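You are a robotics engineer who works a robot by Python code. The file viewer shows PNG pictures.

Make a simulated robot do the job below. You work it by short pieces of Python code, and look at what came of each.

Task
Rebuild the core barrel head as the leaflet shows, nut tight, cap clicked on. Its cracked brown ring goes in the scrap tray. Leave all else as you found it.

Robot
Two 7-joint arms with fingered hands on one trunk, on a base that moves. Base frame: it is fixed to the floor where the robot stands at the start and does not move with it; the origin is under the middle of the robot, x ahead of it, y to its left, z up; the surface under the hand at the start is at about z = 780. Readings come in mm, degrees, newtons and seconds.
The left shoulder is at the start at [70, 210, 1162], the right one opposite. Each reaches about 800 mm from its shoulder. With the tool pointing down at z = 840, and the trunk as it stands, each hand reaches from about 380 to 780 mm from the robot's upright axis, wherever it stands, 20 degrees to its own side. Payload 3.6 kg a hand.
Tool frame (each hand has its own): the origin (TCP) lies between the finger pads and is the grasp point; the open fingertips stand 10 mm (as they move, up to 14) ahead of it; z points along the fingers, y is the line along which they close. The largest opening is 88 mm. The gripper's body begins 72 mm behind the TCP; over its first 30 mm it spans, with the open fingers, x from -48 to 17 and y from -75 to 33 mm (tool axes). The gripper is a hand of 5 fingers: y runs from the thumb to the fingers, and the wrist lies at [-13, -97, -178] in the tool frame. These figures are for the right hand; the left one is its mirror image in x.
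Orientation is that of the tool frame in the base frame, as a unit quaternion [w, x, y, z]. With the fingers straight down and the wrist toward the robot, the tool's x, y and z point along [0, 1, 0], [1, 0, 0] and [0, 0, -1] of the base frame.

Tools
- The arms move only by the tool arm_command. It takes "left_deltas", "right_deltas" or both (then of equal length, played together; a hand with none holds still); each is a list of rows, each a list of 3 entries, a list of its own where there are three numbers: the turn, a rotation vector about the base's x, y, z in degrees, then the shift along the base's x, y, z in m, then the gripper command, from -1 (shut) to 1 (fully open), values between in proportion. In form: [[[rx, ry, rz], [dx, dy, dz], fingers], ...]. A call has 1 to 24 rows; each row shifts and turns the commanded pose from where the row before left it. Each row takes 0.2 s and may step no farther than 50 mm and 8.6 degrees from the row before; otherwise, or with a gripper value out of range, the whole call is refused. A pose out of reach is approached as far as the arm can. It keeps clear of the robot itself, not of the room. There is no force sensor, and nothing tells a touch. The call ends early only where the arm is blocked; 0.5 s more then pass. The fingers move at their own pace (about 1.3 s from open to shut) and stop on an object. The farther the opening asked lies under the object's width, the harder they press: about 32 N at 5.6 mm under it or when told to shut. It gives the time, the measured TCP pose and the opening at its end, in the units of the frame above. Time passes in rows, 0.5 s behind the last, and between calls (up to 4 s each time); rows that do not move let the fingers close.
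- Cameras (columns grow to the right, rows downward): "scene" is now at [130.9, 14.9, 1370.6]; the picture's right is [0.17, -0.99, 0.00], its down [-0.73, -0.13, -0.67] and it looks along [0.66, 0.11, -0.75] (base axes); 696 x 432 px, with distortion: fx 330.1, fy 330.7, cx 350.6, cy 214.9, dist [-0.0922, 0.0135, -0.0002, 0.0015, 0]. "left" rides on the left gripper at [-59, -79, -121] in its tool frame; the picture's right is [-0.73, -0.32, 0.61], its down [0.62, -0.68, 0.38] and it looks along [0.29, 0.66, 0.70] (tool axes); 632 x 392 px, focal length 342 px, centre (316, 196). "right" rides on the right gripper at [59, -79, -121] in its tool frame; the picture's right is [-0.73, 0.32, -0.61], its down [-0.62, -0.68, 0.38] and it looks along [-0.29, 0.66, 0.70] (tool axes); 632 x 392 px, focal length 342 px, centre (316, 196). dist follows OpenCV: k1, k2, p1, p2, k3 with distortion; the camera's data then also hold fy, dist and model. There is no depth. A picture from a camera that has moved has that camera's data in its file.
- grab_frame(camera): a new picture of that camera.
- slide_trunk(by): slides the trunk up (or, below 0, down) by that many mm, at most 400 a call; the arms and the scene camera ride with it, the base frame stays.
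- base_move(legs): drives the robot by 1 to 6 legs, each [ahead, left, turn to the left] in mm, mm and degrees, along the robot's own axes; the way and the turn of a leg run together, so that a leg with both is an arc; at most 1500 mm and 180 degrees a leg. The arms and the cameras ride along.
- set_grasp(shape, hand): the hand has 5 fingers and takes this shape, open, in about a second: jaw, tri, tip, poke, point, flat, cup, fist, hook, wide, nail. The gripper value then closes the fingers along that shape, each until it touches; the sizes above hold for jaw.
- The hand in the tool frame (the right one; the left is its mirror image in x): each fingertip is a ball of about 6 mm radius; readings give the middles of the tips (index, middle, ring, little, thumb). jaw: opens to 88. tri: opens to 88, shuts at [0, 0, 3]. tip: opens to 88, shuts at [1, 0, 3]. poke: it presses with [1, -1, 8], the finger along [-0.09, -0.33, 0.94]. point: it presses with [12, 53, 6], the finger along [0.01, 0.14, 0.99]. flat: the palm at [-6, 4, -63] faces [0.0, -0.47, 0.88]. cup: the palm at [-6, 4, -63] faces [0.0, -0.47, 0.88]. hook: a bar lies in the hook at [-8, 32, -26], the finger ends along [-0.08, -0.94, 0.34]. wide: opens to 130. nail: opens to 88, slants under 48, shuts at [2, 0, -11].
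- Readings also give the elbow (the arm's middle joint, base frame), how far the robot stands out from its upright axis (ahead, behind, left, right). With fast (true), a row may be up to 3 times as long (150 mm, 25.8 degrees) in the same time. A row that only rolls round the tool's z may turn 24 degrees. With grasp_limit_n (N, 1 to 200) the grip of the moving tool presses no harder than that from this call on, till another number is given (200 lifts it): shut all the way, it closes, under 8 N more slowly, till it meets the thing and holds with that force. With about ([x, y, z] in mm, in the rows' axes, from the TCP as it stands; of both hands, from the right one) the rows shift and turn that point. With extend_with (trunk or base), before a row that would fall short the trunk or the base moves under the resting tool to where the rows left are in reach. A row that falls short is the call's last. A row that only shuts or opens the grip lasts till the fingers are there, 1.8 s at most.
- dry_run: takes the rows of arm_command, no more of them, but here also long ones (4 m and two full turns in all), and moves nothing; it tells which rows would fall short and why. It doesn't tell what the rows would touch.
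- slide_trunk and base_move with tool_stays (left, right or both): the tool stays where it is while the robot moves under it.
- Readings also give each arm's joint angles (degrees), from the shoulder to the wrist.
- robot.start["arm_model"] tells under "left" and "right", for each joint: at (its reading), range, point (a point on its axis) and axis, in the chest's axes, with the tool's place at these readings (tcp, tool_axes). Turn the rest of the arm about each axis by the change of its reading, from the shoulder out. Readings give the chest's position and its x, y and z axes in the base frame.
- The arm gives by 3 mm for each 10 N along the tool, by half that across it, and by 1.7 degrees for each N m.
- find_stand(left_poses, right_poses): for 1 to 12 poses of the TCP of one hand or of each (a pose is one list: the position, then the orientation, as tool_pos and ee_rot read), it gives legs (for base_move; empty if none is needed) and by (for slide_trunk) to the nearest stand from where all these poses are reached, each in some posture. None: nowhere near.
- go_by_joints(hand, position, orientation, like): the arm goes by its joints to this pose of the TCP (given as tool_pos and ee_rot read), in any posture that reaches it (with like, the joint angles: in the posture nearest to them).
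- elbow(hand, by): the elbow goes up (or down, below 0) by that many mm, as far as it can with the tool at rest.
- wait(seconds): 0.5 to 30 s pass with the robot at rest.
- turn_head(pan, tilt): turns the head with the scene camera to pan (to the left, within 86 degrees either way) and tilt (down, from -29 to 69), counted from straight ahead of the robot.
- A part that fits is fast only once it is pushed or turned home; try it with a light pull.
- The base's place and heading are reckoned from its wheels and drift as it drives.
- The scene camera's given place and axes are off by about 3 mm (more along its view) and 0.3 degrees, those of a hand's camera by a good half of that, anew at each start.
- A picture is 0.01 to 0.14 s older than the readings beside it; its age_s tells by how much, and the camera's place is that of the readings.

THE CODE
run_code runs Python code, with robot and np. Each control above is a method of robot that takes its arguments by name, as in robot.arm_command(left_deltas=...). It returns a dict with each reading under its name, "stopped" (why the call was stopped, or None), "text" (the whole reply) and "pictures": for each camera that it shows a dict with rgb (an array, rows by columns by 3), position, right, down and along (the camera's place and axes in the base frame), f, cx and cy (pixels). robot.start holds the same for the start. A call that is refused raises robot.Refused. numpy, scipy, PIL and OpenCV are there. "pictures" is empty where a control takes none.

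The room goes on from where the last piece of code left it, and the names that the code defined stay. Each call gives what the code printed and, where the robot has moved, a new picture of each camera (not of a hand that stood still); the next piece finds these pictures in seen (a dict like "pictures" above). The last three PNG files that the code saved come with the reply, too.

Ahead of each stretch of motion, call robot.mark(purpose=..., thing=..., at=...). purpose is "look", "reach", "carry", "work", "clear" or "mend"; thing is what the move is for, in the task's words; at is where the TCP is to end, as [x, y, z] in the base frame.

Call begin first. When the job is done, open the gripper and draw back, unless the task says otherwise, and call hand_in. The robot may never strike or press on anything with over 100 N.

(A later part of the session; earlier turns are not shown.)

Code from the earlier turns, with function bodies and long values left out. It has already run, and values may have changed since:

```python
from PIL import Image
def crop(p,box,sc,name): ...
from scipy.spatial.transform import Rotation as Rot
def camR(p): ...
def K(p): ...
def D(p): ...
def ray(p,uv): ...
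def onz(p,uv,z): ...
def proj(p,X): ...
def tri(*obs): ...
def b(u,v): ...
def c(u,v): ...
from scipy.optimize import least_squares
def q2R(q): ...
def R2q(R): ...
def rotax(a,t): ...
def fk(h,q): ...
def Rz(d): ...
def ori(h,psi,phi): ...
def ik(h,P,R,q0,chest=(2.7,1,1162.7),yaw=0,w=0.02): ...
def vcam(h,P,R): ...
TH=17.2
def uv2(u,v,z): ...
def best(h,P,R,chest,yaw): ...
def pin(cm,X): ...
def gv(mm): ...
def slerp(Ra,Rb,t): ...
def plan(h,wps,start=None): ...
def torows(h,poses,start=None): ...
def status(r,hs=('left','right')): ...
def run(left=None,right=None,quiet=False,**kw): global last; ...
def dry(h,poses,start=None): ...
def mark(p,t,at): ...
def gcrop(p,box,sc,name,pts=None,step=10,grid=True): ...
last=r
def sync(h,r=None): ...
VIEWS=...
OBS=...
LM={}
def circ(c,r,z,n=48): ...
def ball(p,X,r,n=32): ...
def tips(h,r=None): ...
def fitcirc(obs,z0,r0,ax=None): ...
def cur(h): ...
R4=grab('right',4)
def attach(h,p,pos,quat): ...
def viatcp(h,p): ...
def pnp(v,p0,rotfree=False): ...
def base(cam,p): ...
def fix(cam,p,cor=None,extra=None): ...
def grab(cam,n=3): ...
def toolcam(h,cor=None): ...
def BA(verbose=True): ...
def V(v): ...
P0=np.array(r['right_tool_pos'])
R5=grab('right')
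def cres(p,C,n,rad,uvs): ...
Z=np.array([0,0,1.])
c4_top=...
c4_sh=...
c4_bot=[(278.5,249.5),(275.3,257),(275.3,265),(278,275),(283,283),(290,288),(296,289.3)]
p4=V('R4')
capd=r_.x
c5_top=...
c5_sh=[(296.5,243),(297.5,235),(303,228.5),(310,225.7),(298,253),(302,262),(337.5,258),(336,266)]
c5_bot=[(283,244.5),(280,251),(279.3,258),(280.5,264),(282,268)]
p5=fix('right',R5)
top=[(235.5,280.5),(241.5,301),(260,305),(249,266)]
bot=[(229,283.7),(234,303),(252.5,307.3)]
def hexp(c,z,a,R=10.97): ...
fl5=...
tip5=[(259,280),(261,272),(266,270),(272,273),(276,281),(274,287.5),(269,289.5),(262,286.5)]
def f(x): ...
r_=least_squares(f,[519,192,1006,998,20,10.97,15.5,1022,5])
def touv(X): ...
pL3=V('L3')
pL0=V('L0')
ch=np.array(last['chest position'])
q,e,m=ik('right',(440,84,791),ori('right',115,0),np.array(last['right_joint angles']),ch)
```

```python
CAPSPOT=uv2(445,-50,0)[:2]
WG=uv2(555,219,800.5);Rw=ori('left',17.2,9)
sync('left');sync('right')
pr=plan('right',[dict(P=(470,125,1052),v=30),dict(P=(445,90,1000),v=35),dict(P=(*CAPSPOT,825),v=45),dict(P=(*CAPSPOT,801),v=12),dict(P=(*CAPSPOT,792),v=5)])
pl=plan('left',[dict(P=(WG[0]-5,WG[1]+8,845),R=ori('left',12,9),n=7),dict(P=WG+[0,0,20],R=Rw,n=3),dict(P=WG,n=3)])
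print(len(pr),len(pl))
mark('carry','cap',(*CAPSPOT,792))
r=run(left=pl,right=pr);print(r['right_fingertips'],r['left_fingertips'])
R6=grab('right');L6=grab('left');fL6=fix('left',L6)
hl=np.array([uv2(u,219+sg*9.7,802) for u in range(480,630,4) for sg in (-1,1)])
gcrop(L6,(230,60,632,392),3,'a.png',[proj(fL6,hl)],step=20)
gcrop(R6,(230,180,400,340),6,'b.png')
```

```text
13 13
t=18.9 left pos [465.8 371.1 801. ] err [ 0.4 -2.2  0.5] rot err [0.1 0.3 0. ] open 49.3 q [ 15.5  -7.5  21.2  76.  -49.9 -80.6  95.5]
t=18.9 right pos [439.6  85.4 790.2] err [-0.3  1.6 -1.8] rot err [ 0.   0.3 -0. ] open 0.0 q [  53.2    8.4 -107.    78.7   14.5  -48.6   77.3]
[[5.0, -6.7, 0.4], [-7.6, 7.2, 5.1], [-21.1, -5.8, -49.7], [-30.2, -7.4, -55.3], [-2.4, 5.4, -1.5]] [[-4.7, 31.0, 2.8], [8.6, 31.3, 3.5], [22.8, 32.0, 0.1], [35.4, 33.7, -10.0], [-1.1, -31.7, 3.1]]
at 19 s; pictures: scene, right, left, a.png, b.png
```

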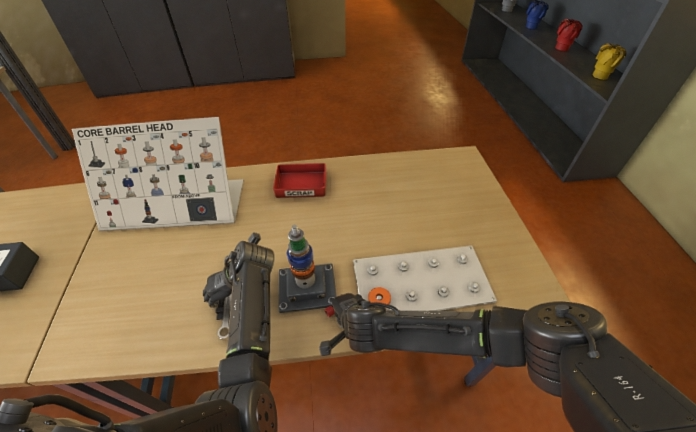

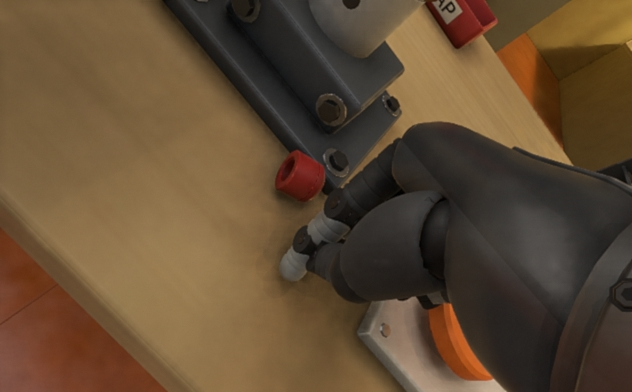

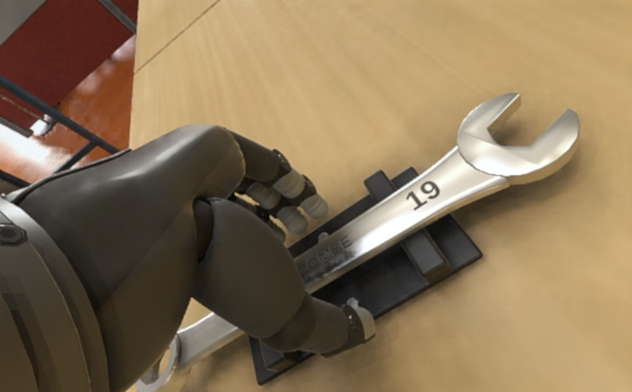

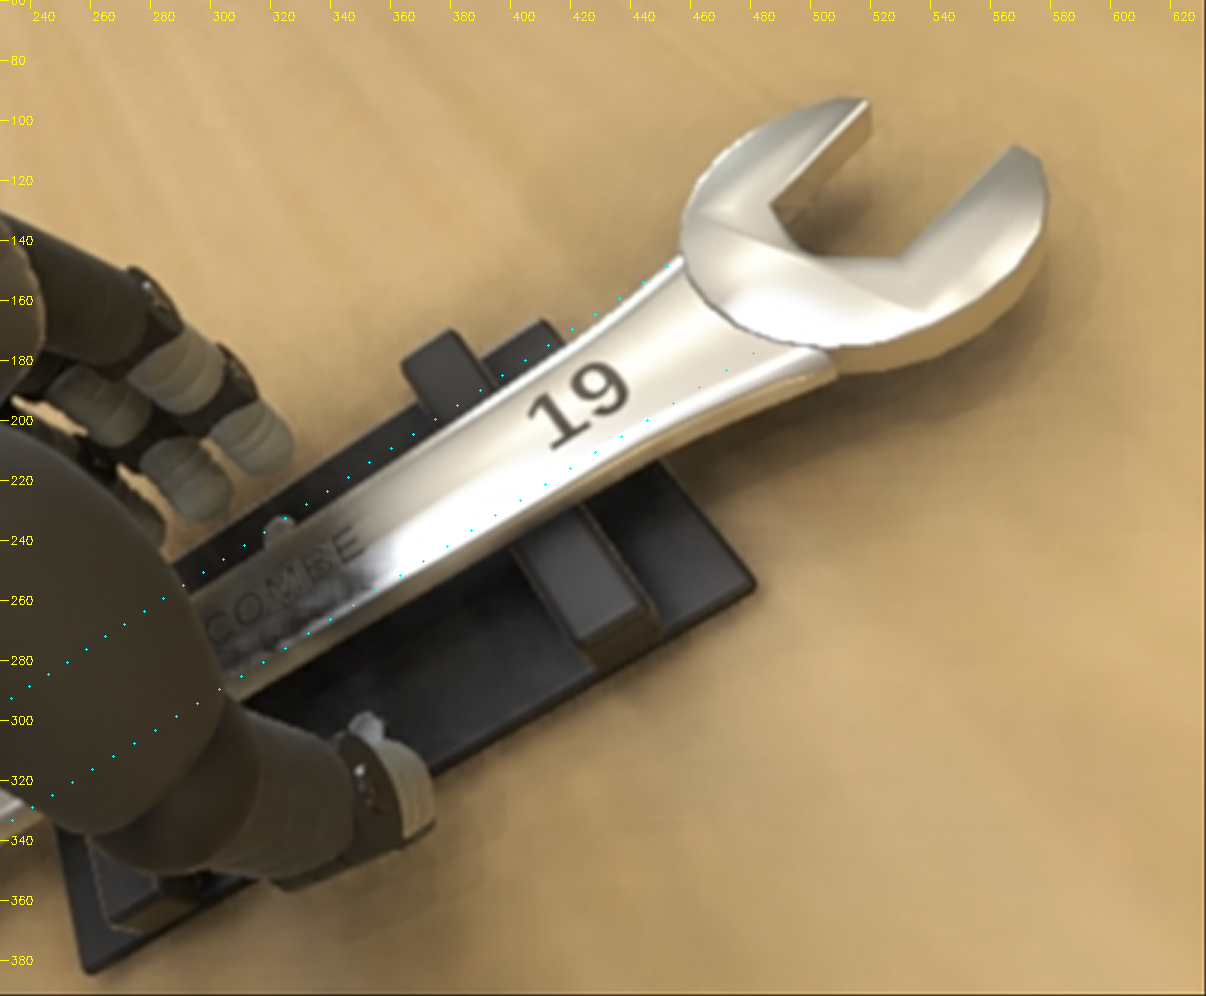

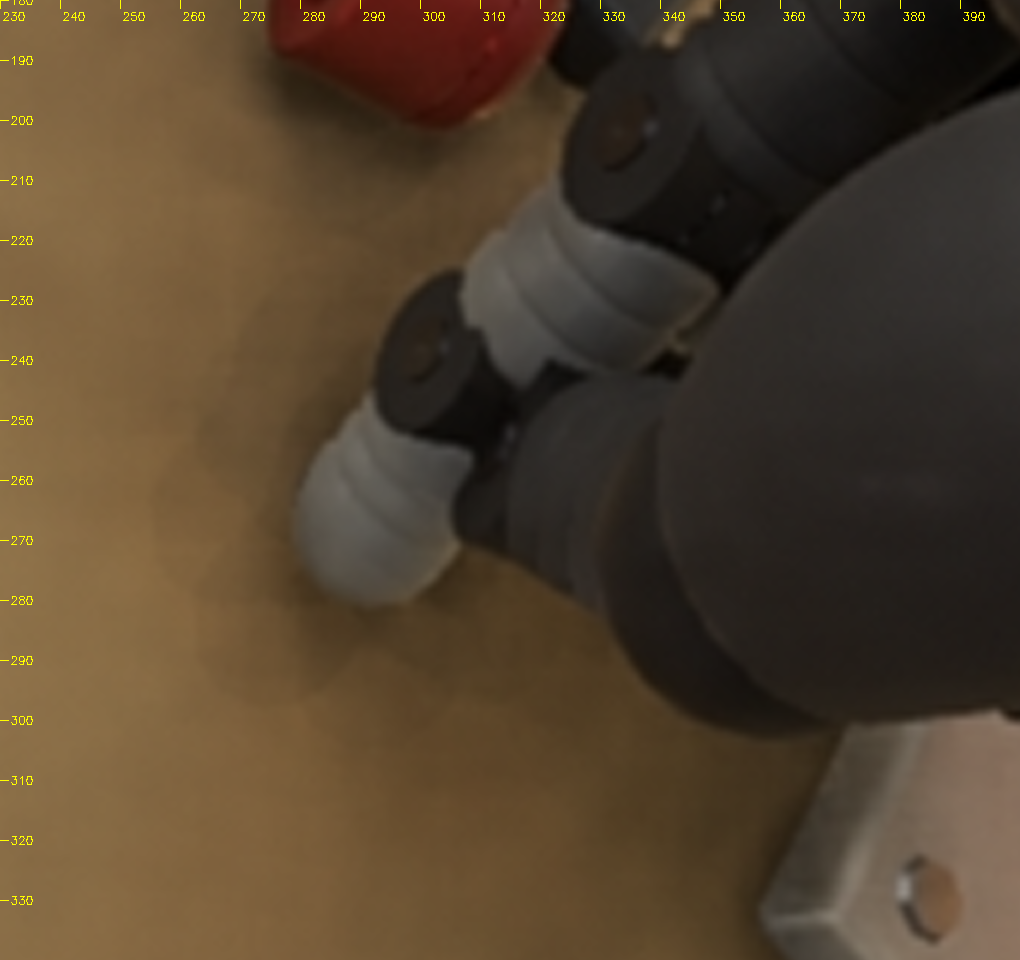

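```python
R6b=grab('right');S6=grab('scene')
print(np.abs(R6b['rgb'][140:210,265:335].astype(int)-R6['rgb'][140:210,265:335]).mean())
gcrop(R6b,(255,130,365,220),10,'a.png',step=5)
gcrop(S6,(300,285,360,335),14,'b.png',step=5)
```

```text
1.8155102040816327
at 19 s; pictures: a.png, b.png
```

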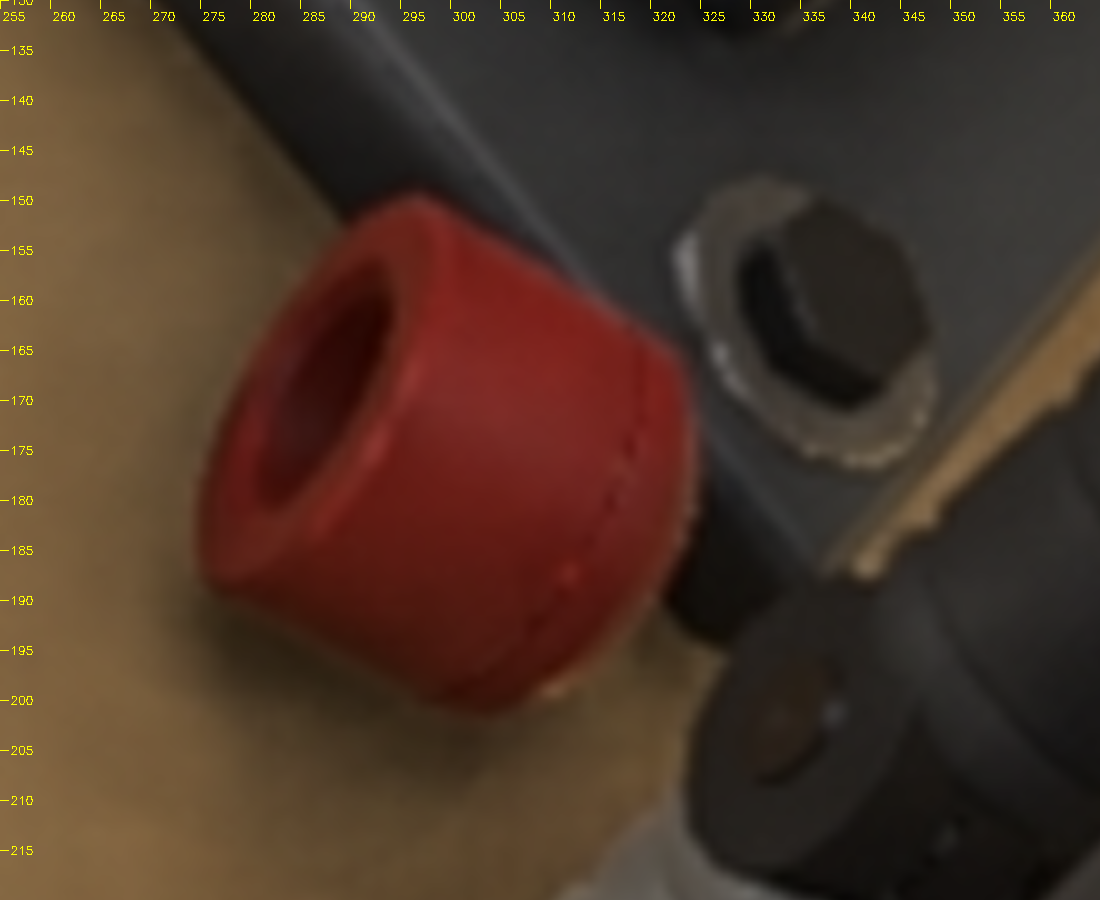

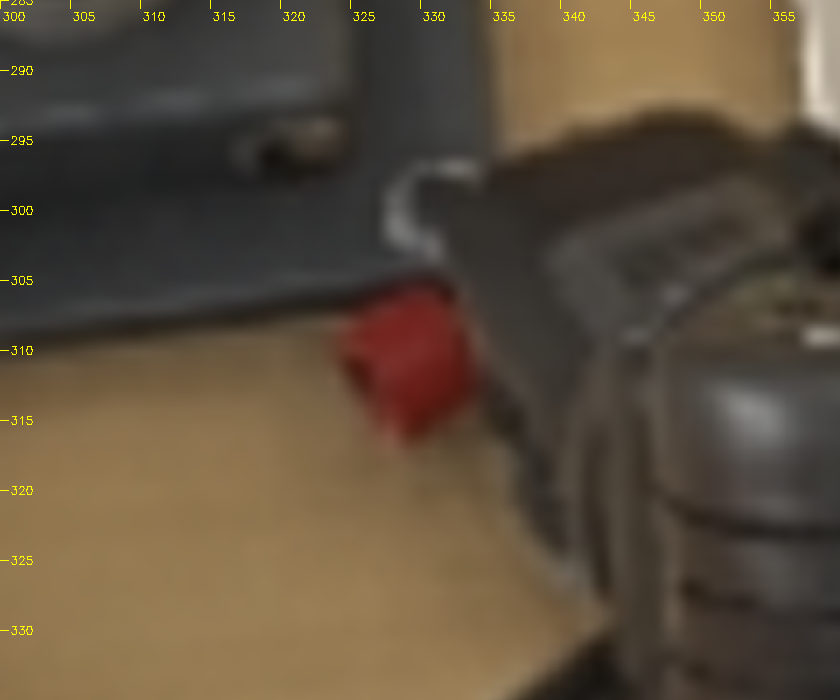

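```python
VIEWS['R6']=('right',R6b);VIEWS['L6']=('left',L6);VIEWS['R5']=('right',R5)
OBS['boltFR']['R6']=(335.7,162.3)
OBS['plFL']={'R6':(384.8,330.2),'S2':(365.5,316)}
for n,uv in dict(jawL=(486.5,128),jawR=(531,146),tipL=(519,93),tipR=(568,108),n9=(429.5,189.5),restBR=(481.5,254),restBL=(411.5,166.5),scrL=(323.5,237),scrR=(352,302.3)).items(): OBS[n]['L6']=uv
OBS['boltFL']['R5']=(57.0,326.3);del OBS['boltFL']['R5'];del VIEWS['R5']
EX=BA()
p6=V('R6')
rim=[(297,149.3),(291,151.5),(283,161),(277,172),(274.6,182),(277,188.5),(284,185.5),(292,175),(298,161),(299.5,154)]
sh=[(322.5,166.5),(323.5,173),(319,186),(311,197),(304,201)]
def f(x):
    n=np.array([np.cos(np.radians(x[3])),np.sin(np.radians(x[3])),0]);C=x[:3]
    out=[]
    for CC,uvs in ((C,rim),(C+n*15,sh)):
        t=np.linspace(0,2*np.pi,720);a=np.cross(Z,n);q=proj(p6,CC+10.9*(np.outer(np.cos(t),a)+np.outer(np.sin(t),Z)))
        out+=[np.linalg.norm(q-u,axis=1).min() for u in uvs]
    return np.r_[out,(x[2]-790.9)*1]
r_=least_squares(f,[455,120,791,-40],diff_step=1e-4);print(r_.x,r_.fun);CAPL=r_.x
n=np.array([np.cos(np.radians(CAPL[3])),np.sin(np.radians(CAPL[3])),0]);print('centre',CAPL[:3]+9*n,touv(CAPL[:3]+9*n),proj(fix('scene',S6),CAPL[:3]+9*n))
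print('fixture edge',touv(onz(p6,(323,193.5),780)),touv(onz(p6,(273,130),780)))
pL6=V('L6')
for n,uv in dict(l1=(378,204),l2=(330,234),l3=(295,257),r1=(405,227),r2=(350,259),r3=(306,286)).items(): print(n,touv(onz(pL6,uv,801)))
print('thick',[ (z,touv(onz(pL6,(309,296),z))) for z in (795,793,791)])
print([touv(x) for x in tips('left')])
```

```text
scene [-0.47, -3.21, -3.34, 0.05, -0.1, -0.27] [2.0, 2.11, 1.88, 0.17, 0.16, 0.15]
left [0.77, -0.03, -1.65, 0.14, 0.03, 0.05] [0.7, 0.64, 0.83, 0.14, 0.13, 0.11]
right [-0.59, 0.45, 1.54, -0.09, -0.04, 0.09] [0.56, 0.56, 1.01, 0.13, 0.13, 0.1]
boltFL [457.5 233.8 792. ] [0.6 0.5 1.6] {'S1': 0.2, 'S2': 0.1, 'L0': 0.2, 'R3': 0.1, 'R4': 0.2}
boltBL [547.  261.5 793.1] [0.9 0.6 1.9] {'S1': 0.2, 'S2': 0.3, 'L0': 0.2, 'R3': 0.1, 'R4': 0.1}
boltFR [491.8 122.9 790.9] [0.9 0.6 1.3] {'S1': 0.1, 'S2': 0.1, 'L0': 0.2, 'R6': 0.1}
boltBR [578.9 149.3 796. ] [ 7.9  2.5 11.2] {'S1': 0.2, 'S2': 0.2}
plBL [614.3  81.4 787.3] [1.2 0.7 1.8] {'L0': 0.1, 'R2': 0.0, 'R3': 0.1, 'S2': 0.2, 'R4': 0.1}
ped1 [592.3  35.8 793. ] [1.2 0.8 1.9] {'L0': 0.2, 'R2': 0.2, 'S2': 0.1}
scrL [457.9 393.5 783.3] [0.6 0.6 1.1] {'S1': 0.1, 'S2': 0.1, 'L0': 0.1, 'L3': 0.1, 'L6': 0.2}
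scrR [469.7 355.1 783.9] [0.5 0.5 1.1] {'S1': 0.2, 'S2': 0.3, 'L0': 0.1, 'L3': 0.4, 'R3': 0.2, 'R4': 0.3, 'L6': 0.7}
jawL [548.9 409.8 800.7] [0.7 0.8 1.3] {'L3': 0.5, 'R3': 0.5, 'R4': 0.8, 'L6': 0.9}
jawR [559.7 393.2 800.1] [0.7 0.8 1.3] {'L3': 0.3, 'R3': 1.2, 'R4': 0.6, 'L6': 0.5}
tipL [565.8 421.1 800.4] [0.7 0.8 1.3] {'L3': 0.4, 'R3': 0.2, 'L0': 0.6, 'R4': 0.3, 'L6': 0.3}
tipR [576.9 403.7 801.2] [0.8 0.8 1.3] {'L3': 0.6, 'R3': 0.2, 'L0': 0.8, 'R4': 0.1, 'L6': 0.2}
n9 [518.8 389.  801.4] [0.6 0.7 1.2] {'L3': 0.6, 'R3': 0.9, 'L0': 0.7, 'R4': 0.1, 'L6': 0.6}
ring [366.  343.3 804.2] [0.7 0.8 2.4] {'S1': 0.2, 'S2': 0.2, 'L0': 0.1}
cap [ 520.   192.1 1025.4] [1.3 0.5 1.6] {'R3': 0.4, 'S1': 0.2, 'S2': 0.3, 'R4': 0.5}
hole [497.6 185.3 842.9] [0.7 0.5 1.5] {'S1': 0.1, 'S2': 0.1, 'L0': 0.1, 'R3': 0.2, 'R4': 0.1}
restBR [528.8 363.3 781.3] [0.6 0.6 1.3] {'L3': 0.5, 'R3': 0.2, 'L0': 0.5, 'R4': 0.5, 'L6': 0.2}
restBL [512.  419.1 780.9] [0.6 0.7 1.2] {'L3': 0.3, 'R3': 0.1, 'L0': 0.2, 'R4': 0.0, 'L6': 0.3}
plFL [464.8  36.7 790. ] [1.7 1.  1.9] {'R6': 0.0, 'S2': 0.1}
cost 41.99905608820433 {'S1': [0.1, -0.0, -0.0], 'S2': [-0.1, -0.1, -0.0], 'L0': [0.2, 0.3, 0.1], 'L3': [-0.2, 0.1, -0.0], 'R2': [0.0, 0.5, -0.1], 'R3': [-0.3, -0.7, 0.1], 'R4': [-0.1, 0.4, 0.0], 'R6': [0.6, 0.1, 0.0], 'L6': [0.3, -0.3, -0.2]}
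[456.6 128.2 790.  -45.5] [ 0.1  0.1  0.4  0.3  0.7  0.2  0.5  0.2  0.3  0.1  0.9  0.4  0.3  0.2  0.7 -0.9]
centre [462.9 121.8 790. ] [478.2 -20.6 790. ] [[329.2 311.1]]
fixture edge [493.4 -36.6 780. ] [495.2   7.6 780. ]
l1 [588.8 226.5 801. ]
l2 [562.4 227.2 801. ]
l3 [541.8 227.2 801. ]
r1 [593.1 209.2 801. ]
r2 [565.8 210.3 801. ]
r3 [542.1 210.7 801. ]
thick [(795, array([539.4, 208.9, 795. ])), (793, array([538.5, 210. , 793. ])), (791, array([537.7, 211.1, 791. ]))]
[array([559.8, 247.8, 799. ]), array([546.7, 248.1, 796.3]), array([532.2, 248.8, 797.5]), array([518.2, 250.4, 805.6]), array([556.3, 185.1, 798. ])]
at 19 s; pictures: none, as the robot has not moved
```

```python
sync('left');sync('right')
mark('reach','wrench',WG)
WG=uv2(555.5,218.6,800)
pl=plan('left',[dict(P=WG,n=2)])
pr=plan('right',[dict(d=(-3,-3,20)),dict(d=(-5,-7,40))])
r=run(left=pl,right=pr,quiet=True)
r=run(left=plan('left',[dict(g=-1)]),grasp_limit_n=25);print(r['left_fingertips'])
WGRIP=(np.array(r['left_tool_pos']),q2R(r['left_ee_rot']))
L7=grab('left')
mark('carry','wrench',WG+[0,0,25])
r=run(left=plan('left',[dict(d=(0,0,8),v=4),dict(d=(0,0,17),v=9)]));print(r['left_fingertips'])
L8=grab('left')
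Image.fromarray(np.vstack([gcrop(L7,(230,60,632,340),2.5,None,step=20),gcrop(L8,(230,60,632,340),2.5,None,step=20)])).save('a.png')
```

```text
t=22.8 left pos [466.7 374.7 800. ] err [0.7 1.6 0. ] rot err [0.1 0.3 0. ] open 13.0 q [ 15.4  -6.3  20.3  75.4 -48.6 -80.9  96.1]
[[-4.4, 11.0, 2.8], [9.0, 8.9, 3.5], [22.7, 11.5, 0.0], [35.8, 7.2, -9.8], [0.0, -18.7, 3.2]]
t=24.1 left pos [467.1 374.7 824.1] err [ 1.1  1.6 -0.9] rot err [-0.   0.3 -0. ] open 0.9 q [ 16.7 -10.4  24.9  80.9 -52.7 -81.4  89.9]
[[-4.6, 3.3, 1.4], [9.5, 1.3, 2.0], [22.2, 4.0, -2.3], [35.5, 4.0, -11.2], [0.1, 1.9, -1.8]]
at 24 s; pictures: scene, right, left, a.png
```

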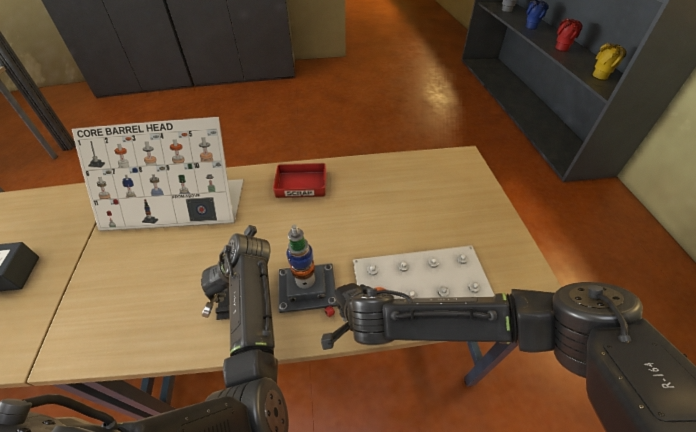

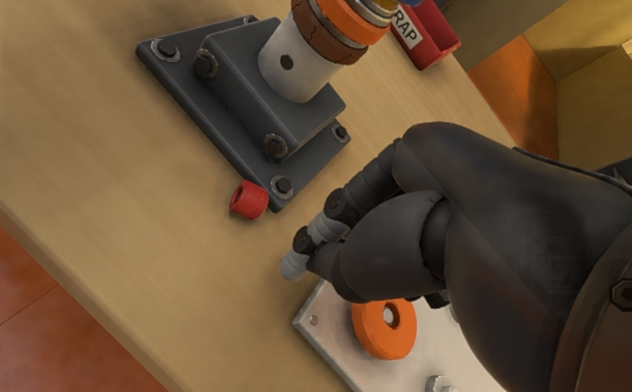

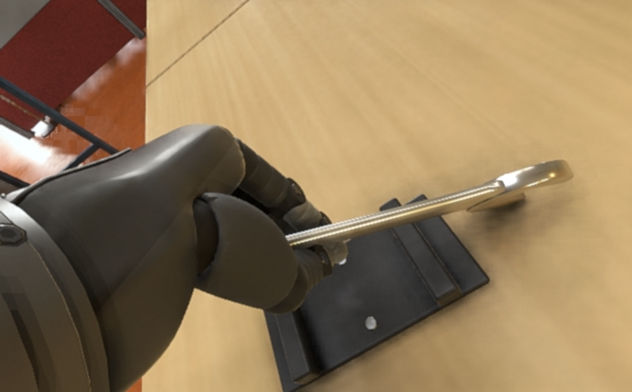

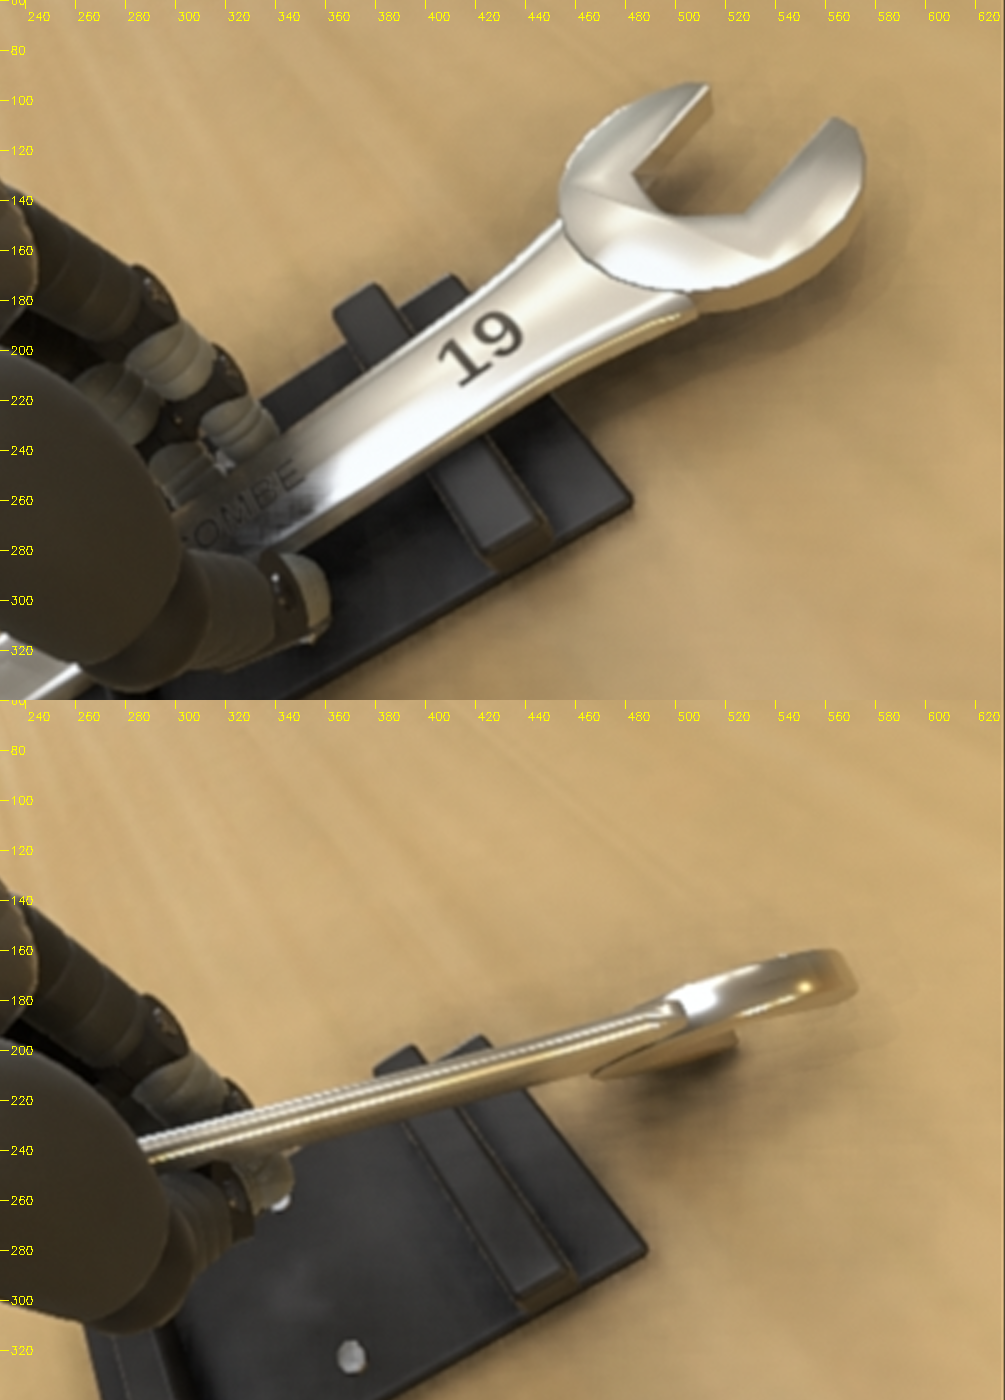

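```python
L9=grab('left');S9=grab('scene');R7=grab('right')
print(np.abs(L9['rgb'].astype(int)-L8['rgb'])[140:260,280:600].mean())
gcrop(L9,(420,140,600,230),8,'a.png',step=5)
gcrop(L9,(220,150,420,320),7,'b.png')
gcrop(S9,(185,215,285,345),9,'c.png')
```

```text
3.903619791666667
at 24 s; pictures: a.png, b.png, c.png
```

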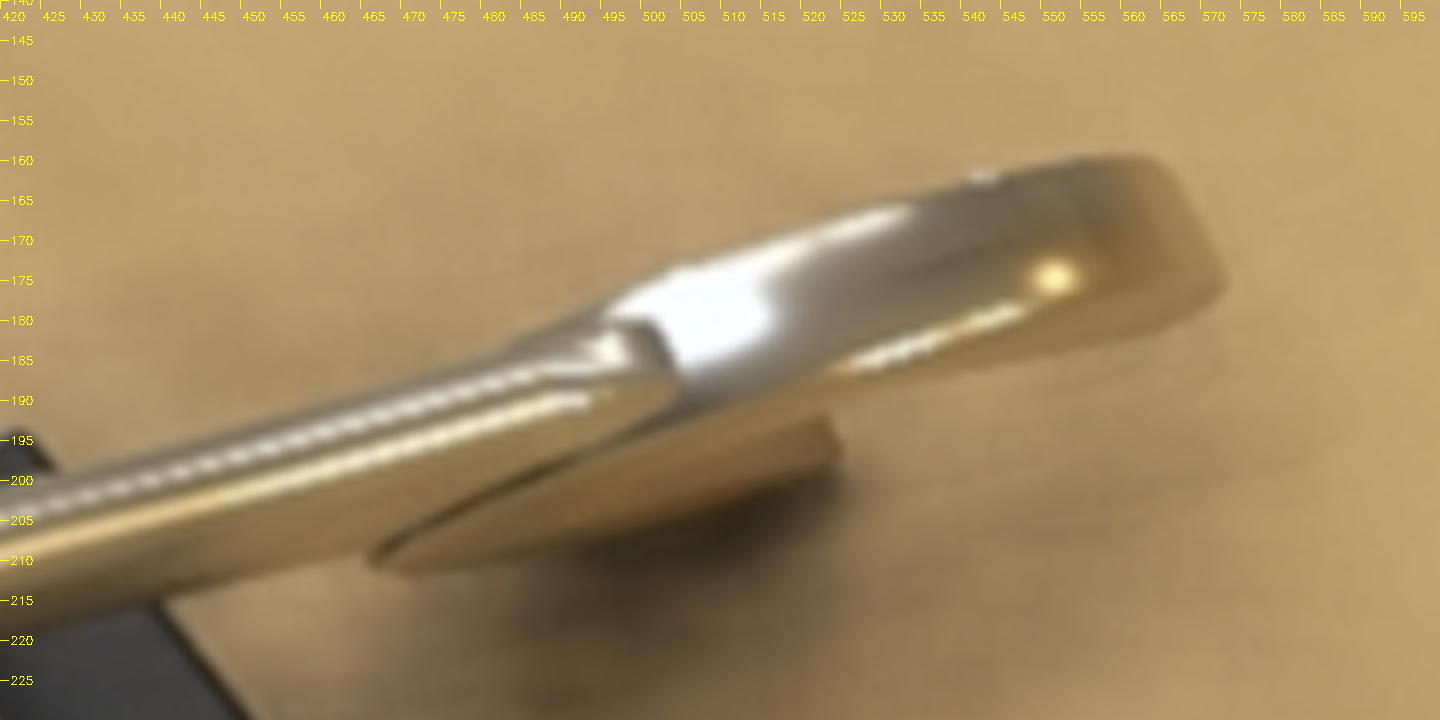

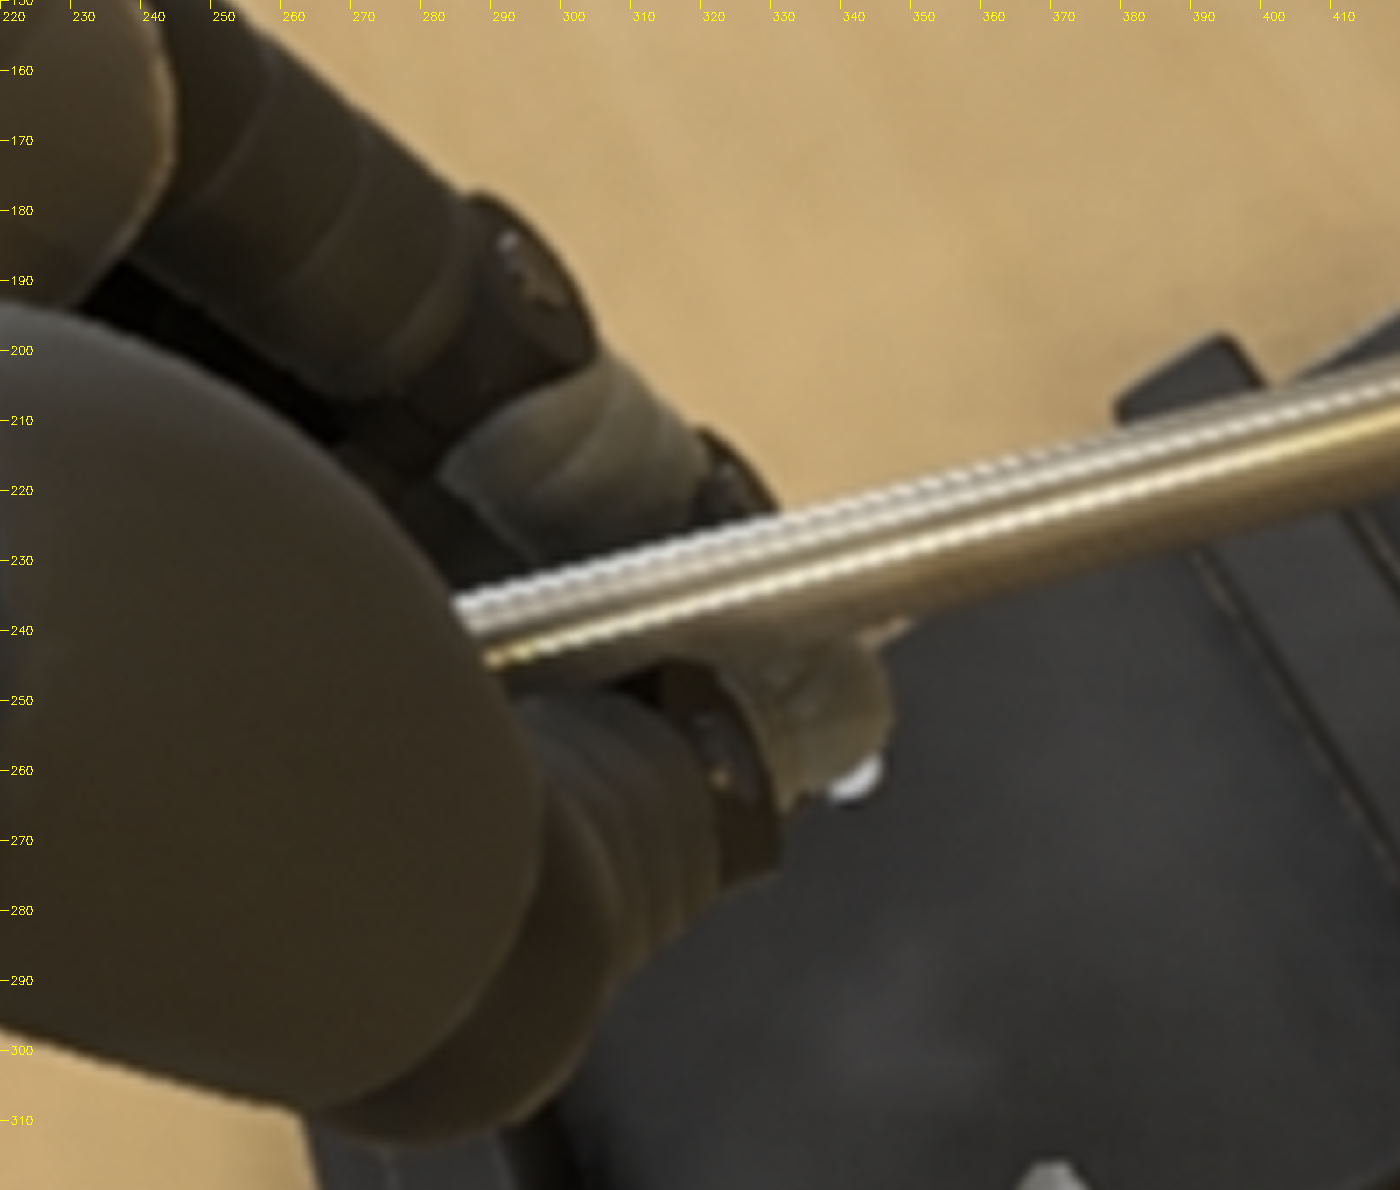

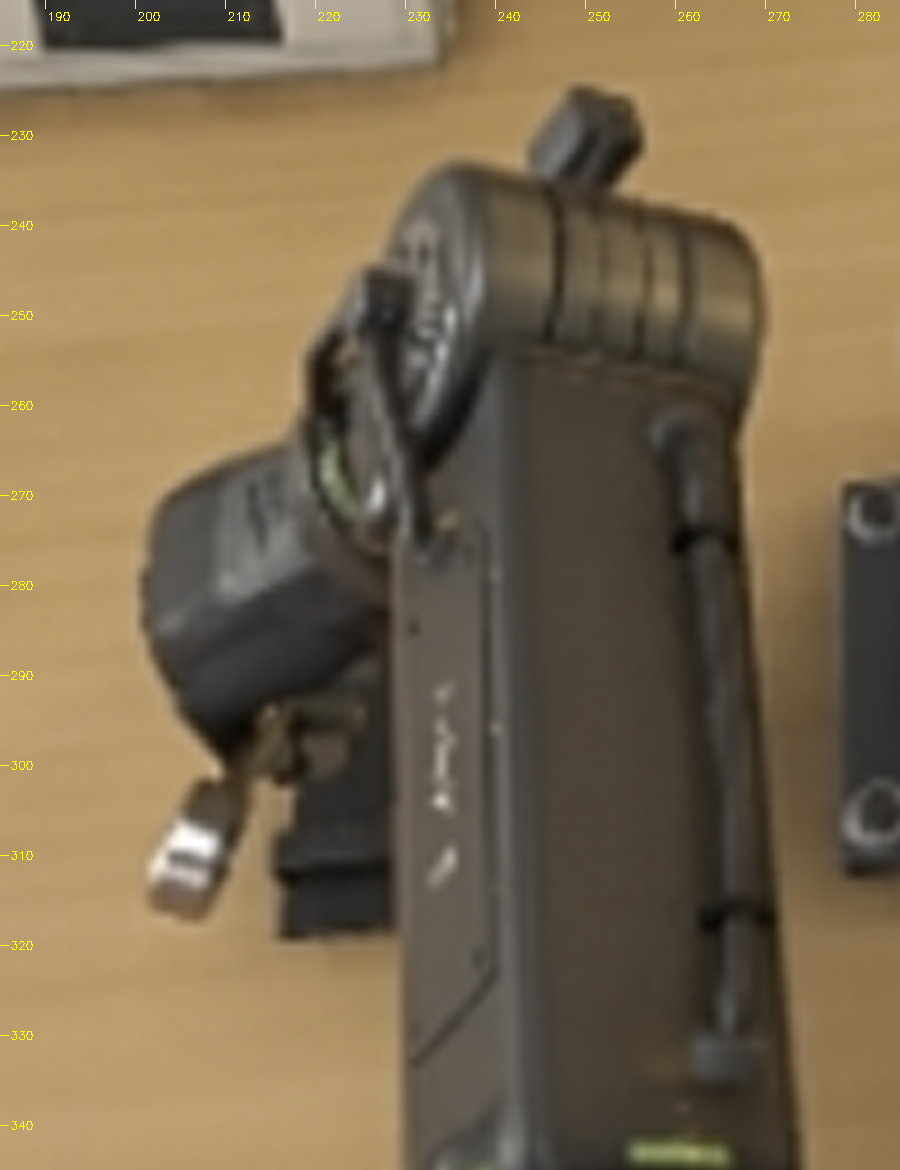

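```python
pL6=V('L6')
WO=uv2(555,218.7,797.5);RW0=Rz(TH)
def wloc(uv,z): return RW0.T@(onz(pL6,uv,z)-WO)
ZT=800.8
for n,uv in dict(tipL=(519,93),tipLo=(510,92.5),tipR=(568,108),tipRo=(576,113),jawL=(486.5,128),jawR=(531,146),thr1=(497,143),thr2=(506,146),neckR=(508,178),neckL=(457,145),headR=(579,128),headB=(470,166)).items(): print(n,wloc(uv,ZT))
# head thickness from the vertical edge at the left tip
X=onz(pL6,(519,93),ZT)
for t in (5,6,7,8,9): print(t,proj(pL6,X-[0,0,t]))
MW={'tipRt':wloc((568,108),ZT),'tipLt':wloc((519,93),ZT),'tipLot':wloc((510,92.5),ZT),'neckR':wloc((508,178),ZT-1)}
th=7
pts=[MW['tipRt'],MW['tipRt']-[0,0,th],MW['tipLt']-[0,0,th],MW['tipLot']-[0,0,th],MW['neckR'],MW['neckR']-[0,0,4]]
ob=[(566,162),(573.5,175.5),(523.5,191.5),(525.5,197.5),(500,180),(504.5,187)]
p9=fix('left',L9);s9=fix('scene',S9)
def f(x):
    R=RW0@Rot.from_euler('ZYX',x[3:],degrees=True).as_matrix();T=lambda a:np.array(a)@R.T+x[:3]
    e=proj(p9,T([(-10,-8.5,2.2),(45,-8.5,2.2)]));d=e[1]-e[0];d/=np.linalg.norm(d)
    return np.r_[((proj(p9,T(pts))-ob)/2).ravel(),[d[0]*(v-e[0,1])-d[1]*(u-e[0,0]) for u,v in [(285,235.5),(420,201)]],(proj(s9,T([(-103,0.5,0)]))[0]-(205.7,309.3))*1.5]
r_=least_squares(f,[*(WO+[0,0,30]),-5,10,-65]);print(touv(r_.x[:3]),r_.x[3:],r_.fun)
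WF=r_.x;R=RW0@Rot.from_euler('ZYX',WF[3:],degrees=True).as_matrix()
for n,a in dict(headlow=(95,20,0),tipL=MW['tipLot'],bar1low=(40,9,0),bar2low=(-40,9,0),ringlow=(-103,16,0),ring=(-103,0,0),jaw=(98,0,0)).items(): print(n,touv(R@np.array(a)+WF[:3]))
print([touv(x) for x in tips('left')],touv(last['left_tool_pos']))
```

```text
tipL [110.   16.    3.3]
tipLo [108.   19.    3.3]
tipR [115.7  -3.4   3.3]
tipRo [115.8  -7.2   3.3]
jawL [90.1 10.   3.3]
jawR [95.8 -8.8  3.3]
thr1 [88.3  0.8  3.3]
thr2 [89.7 -2.7  3.3]
neckR [ 81.1 -15.2   3.3]
neckL [76.5 11.1  3.3]
headR [111.7 -13.2   3.3]
headB [74.2 -1.5  3.3]
5 [[519.6 100.9]]
6 [[519.8 102.4]]
7 [[519.9 103.9]]
8 [[520.  105.4]]
9 [[520.1 106.9]]
[553.4 216.1 855.7] [ -6.9  23.8 -62.1] [ 0.1  0.  -0.2  1.7  2.5  0.7 -2.6 -1.1  0.4 -1.   0.1  0.8  0.6  0.4  1.4  1.1]
headlow [633.7 215.7 801.1]
tipL [646.8 216.6 798.1]
bar1low [587.1 216.2 832.3]
bar2low [514.4 225.  864.6]
ringlow [455.1 235.5 884.4]
ring [459.9 227.4 897.3]
jaw [642.4 205.3 816.1]
[array([561.8, 223.1, 823.4]), array([547.9, 221.1, 820.7]), array([534.7, 223.8, 823. ]), array([520.2, 223.8, 829.8]), array([556.6, 221.7, 825.9])] [557.  219.8 824.1]
at 24 s; pictures: none, as the robot has not moved
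```

```python
tc=toolcam('left')
gcrop(L7,(290,190,410,310),9,'a.png',[ball(tc,np.array(t),rad) for t,rad in zip([(-4.4,11,2.8),(9,8.9,3.5),(0,-18.7,3.2)],(6,6,7))],step=5)
gcrop(L6,(290,160,470,310),7,'b.png',step=5)
for n,a,b1,b2,b3 in [('bar farL',(461,258),(32.5,138.6),(28,112.5),(380.5,170)),('bar nearL',(453,270),(21.5,143),(16.5,117),(363.5,181.5))]:
    print(n,tri((V('L3'),a),(V('R3'),b1),(V('R4'),b2),(V('L6'),b3)))
print(tri((V('L3'),(550.5,322.5)),(V('L6'),(424.5,274))),tri((V('L3'),(559.5,307.5)),(V('L6'),(445,262))))
```

```text
bar farL (array([498.3, 415. , 793. ]), [0.2, 0.5, 0.6, 0.3])
bar nearL (array([488.7, 411.9, 793. ]), [0.7, 0.2, 0.3, 0.5])
(array([506.2, 357.1, 792.2]), [0.1, 0.1]) (array([515.4, 359.5, 793.2]), [0.3, 0.3])
at 24 s; pictures: a.png, b.png
```

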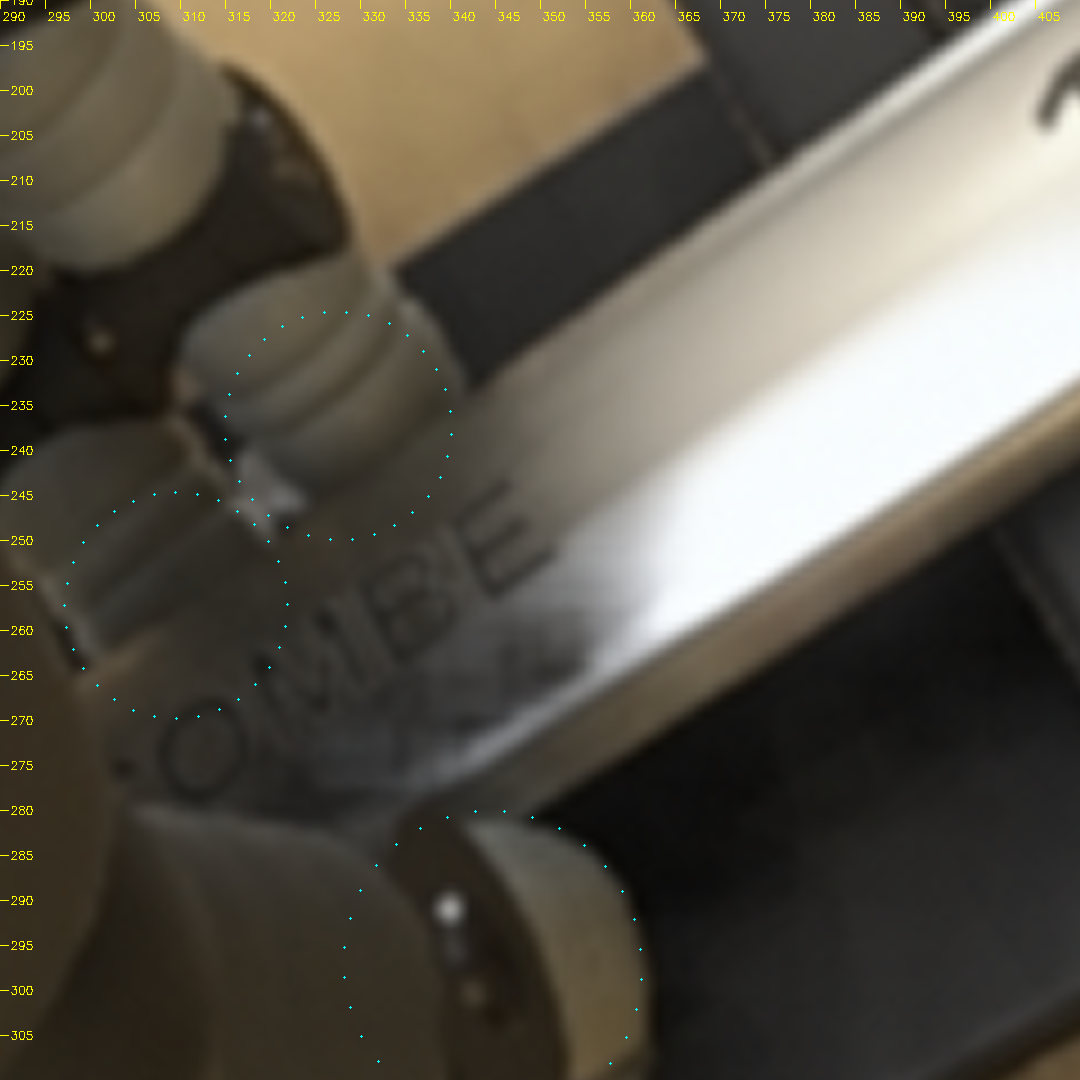

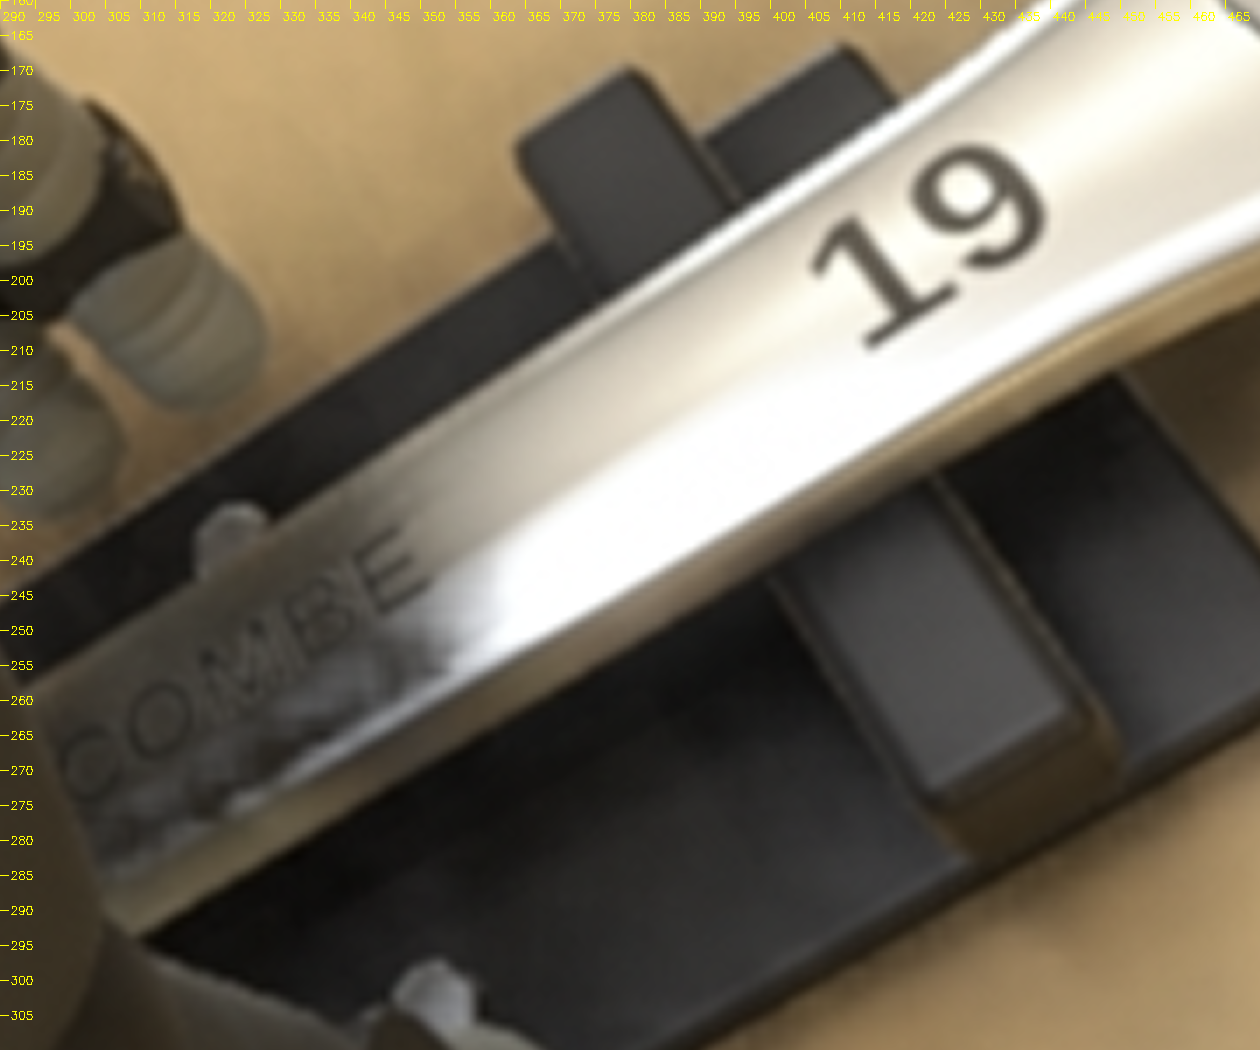

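```python
sync('left')
Pd=uv2(556,220,795.5)
mark('mend','wrench',Pd)
r=run(left=plan('left',[dict(P=uv2(556,220,806),v=7),dict(P=Pd,v=3.5)]));print(r['left_fingertips'])
L10=grab('left');S10=grab('scene')
Image.fromarray(np.hstack([gcrop(L10,(230,80,632,340),2.5,None,step=20),gcrop(S10,(185,250,265,380),5,None,step=20)])).save('a.png')
```

```text
t=25.9 left pos [464.9 376.4 796.9] err [-1.2  1.8  1.4] rot err [-0.   0.4 -0. ] open 0.0 q [ 15.   -5.6  19.4  75.  -47.8 -81.   96.8]
[[-6.3, 0.3, 2.1], [8.8, -1.2, 2.5], [22.1, -0.8, -2.3], [34.3, 2.9, -10.9], [0.2, 2.8, -1.1]]
at 26 s; pictures: scene, left, a.png
```

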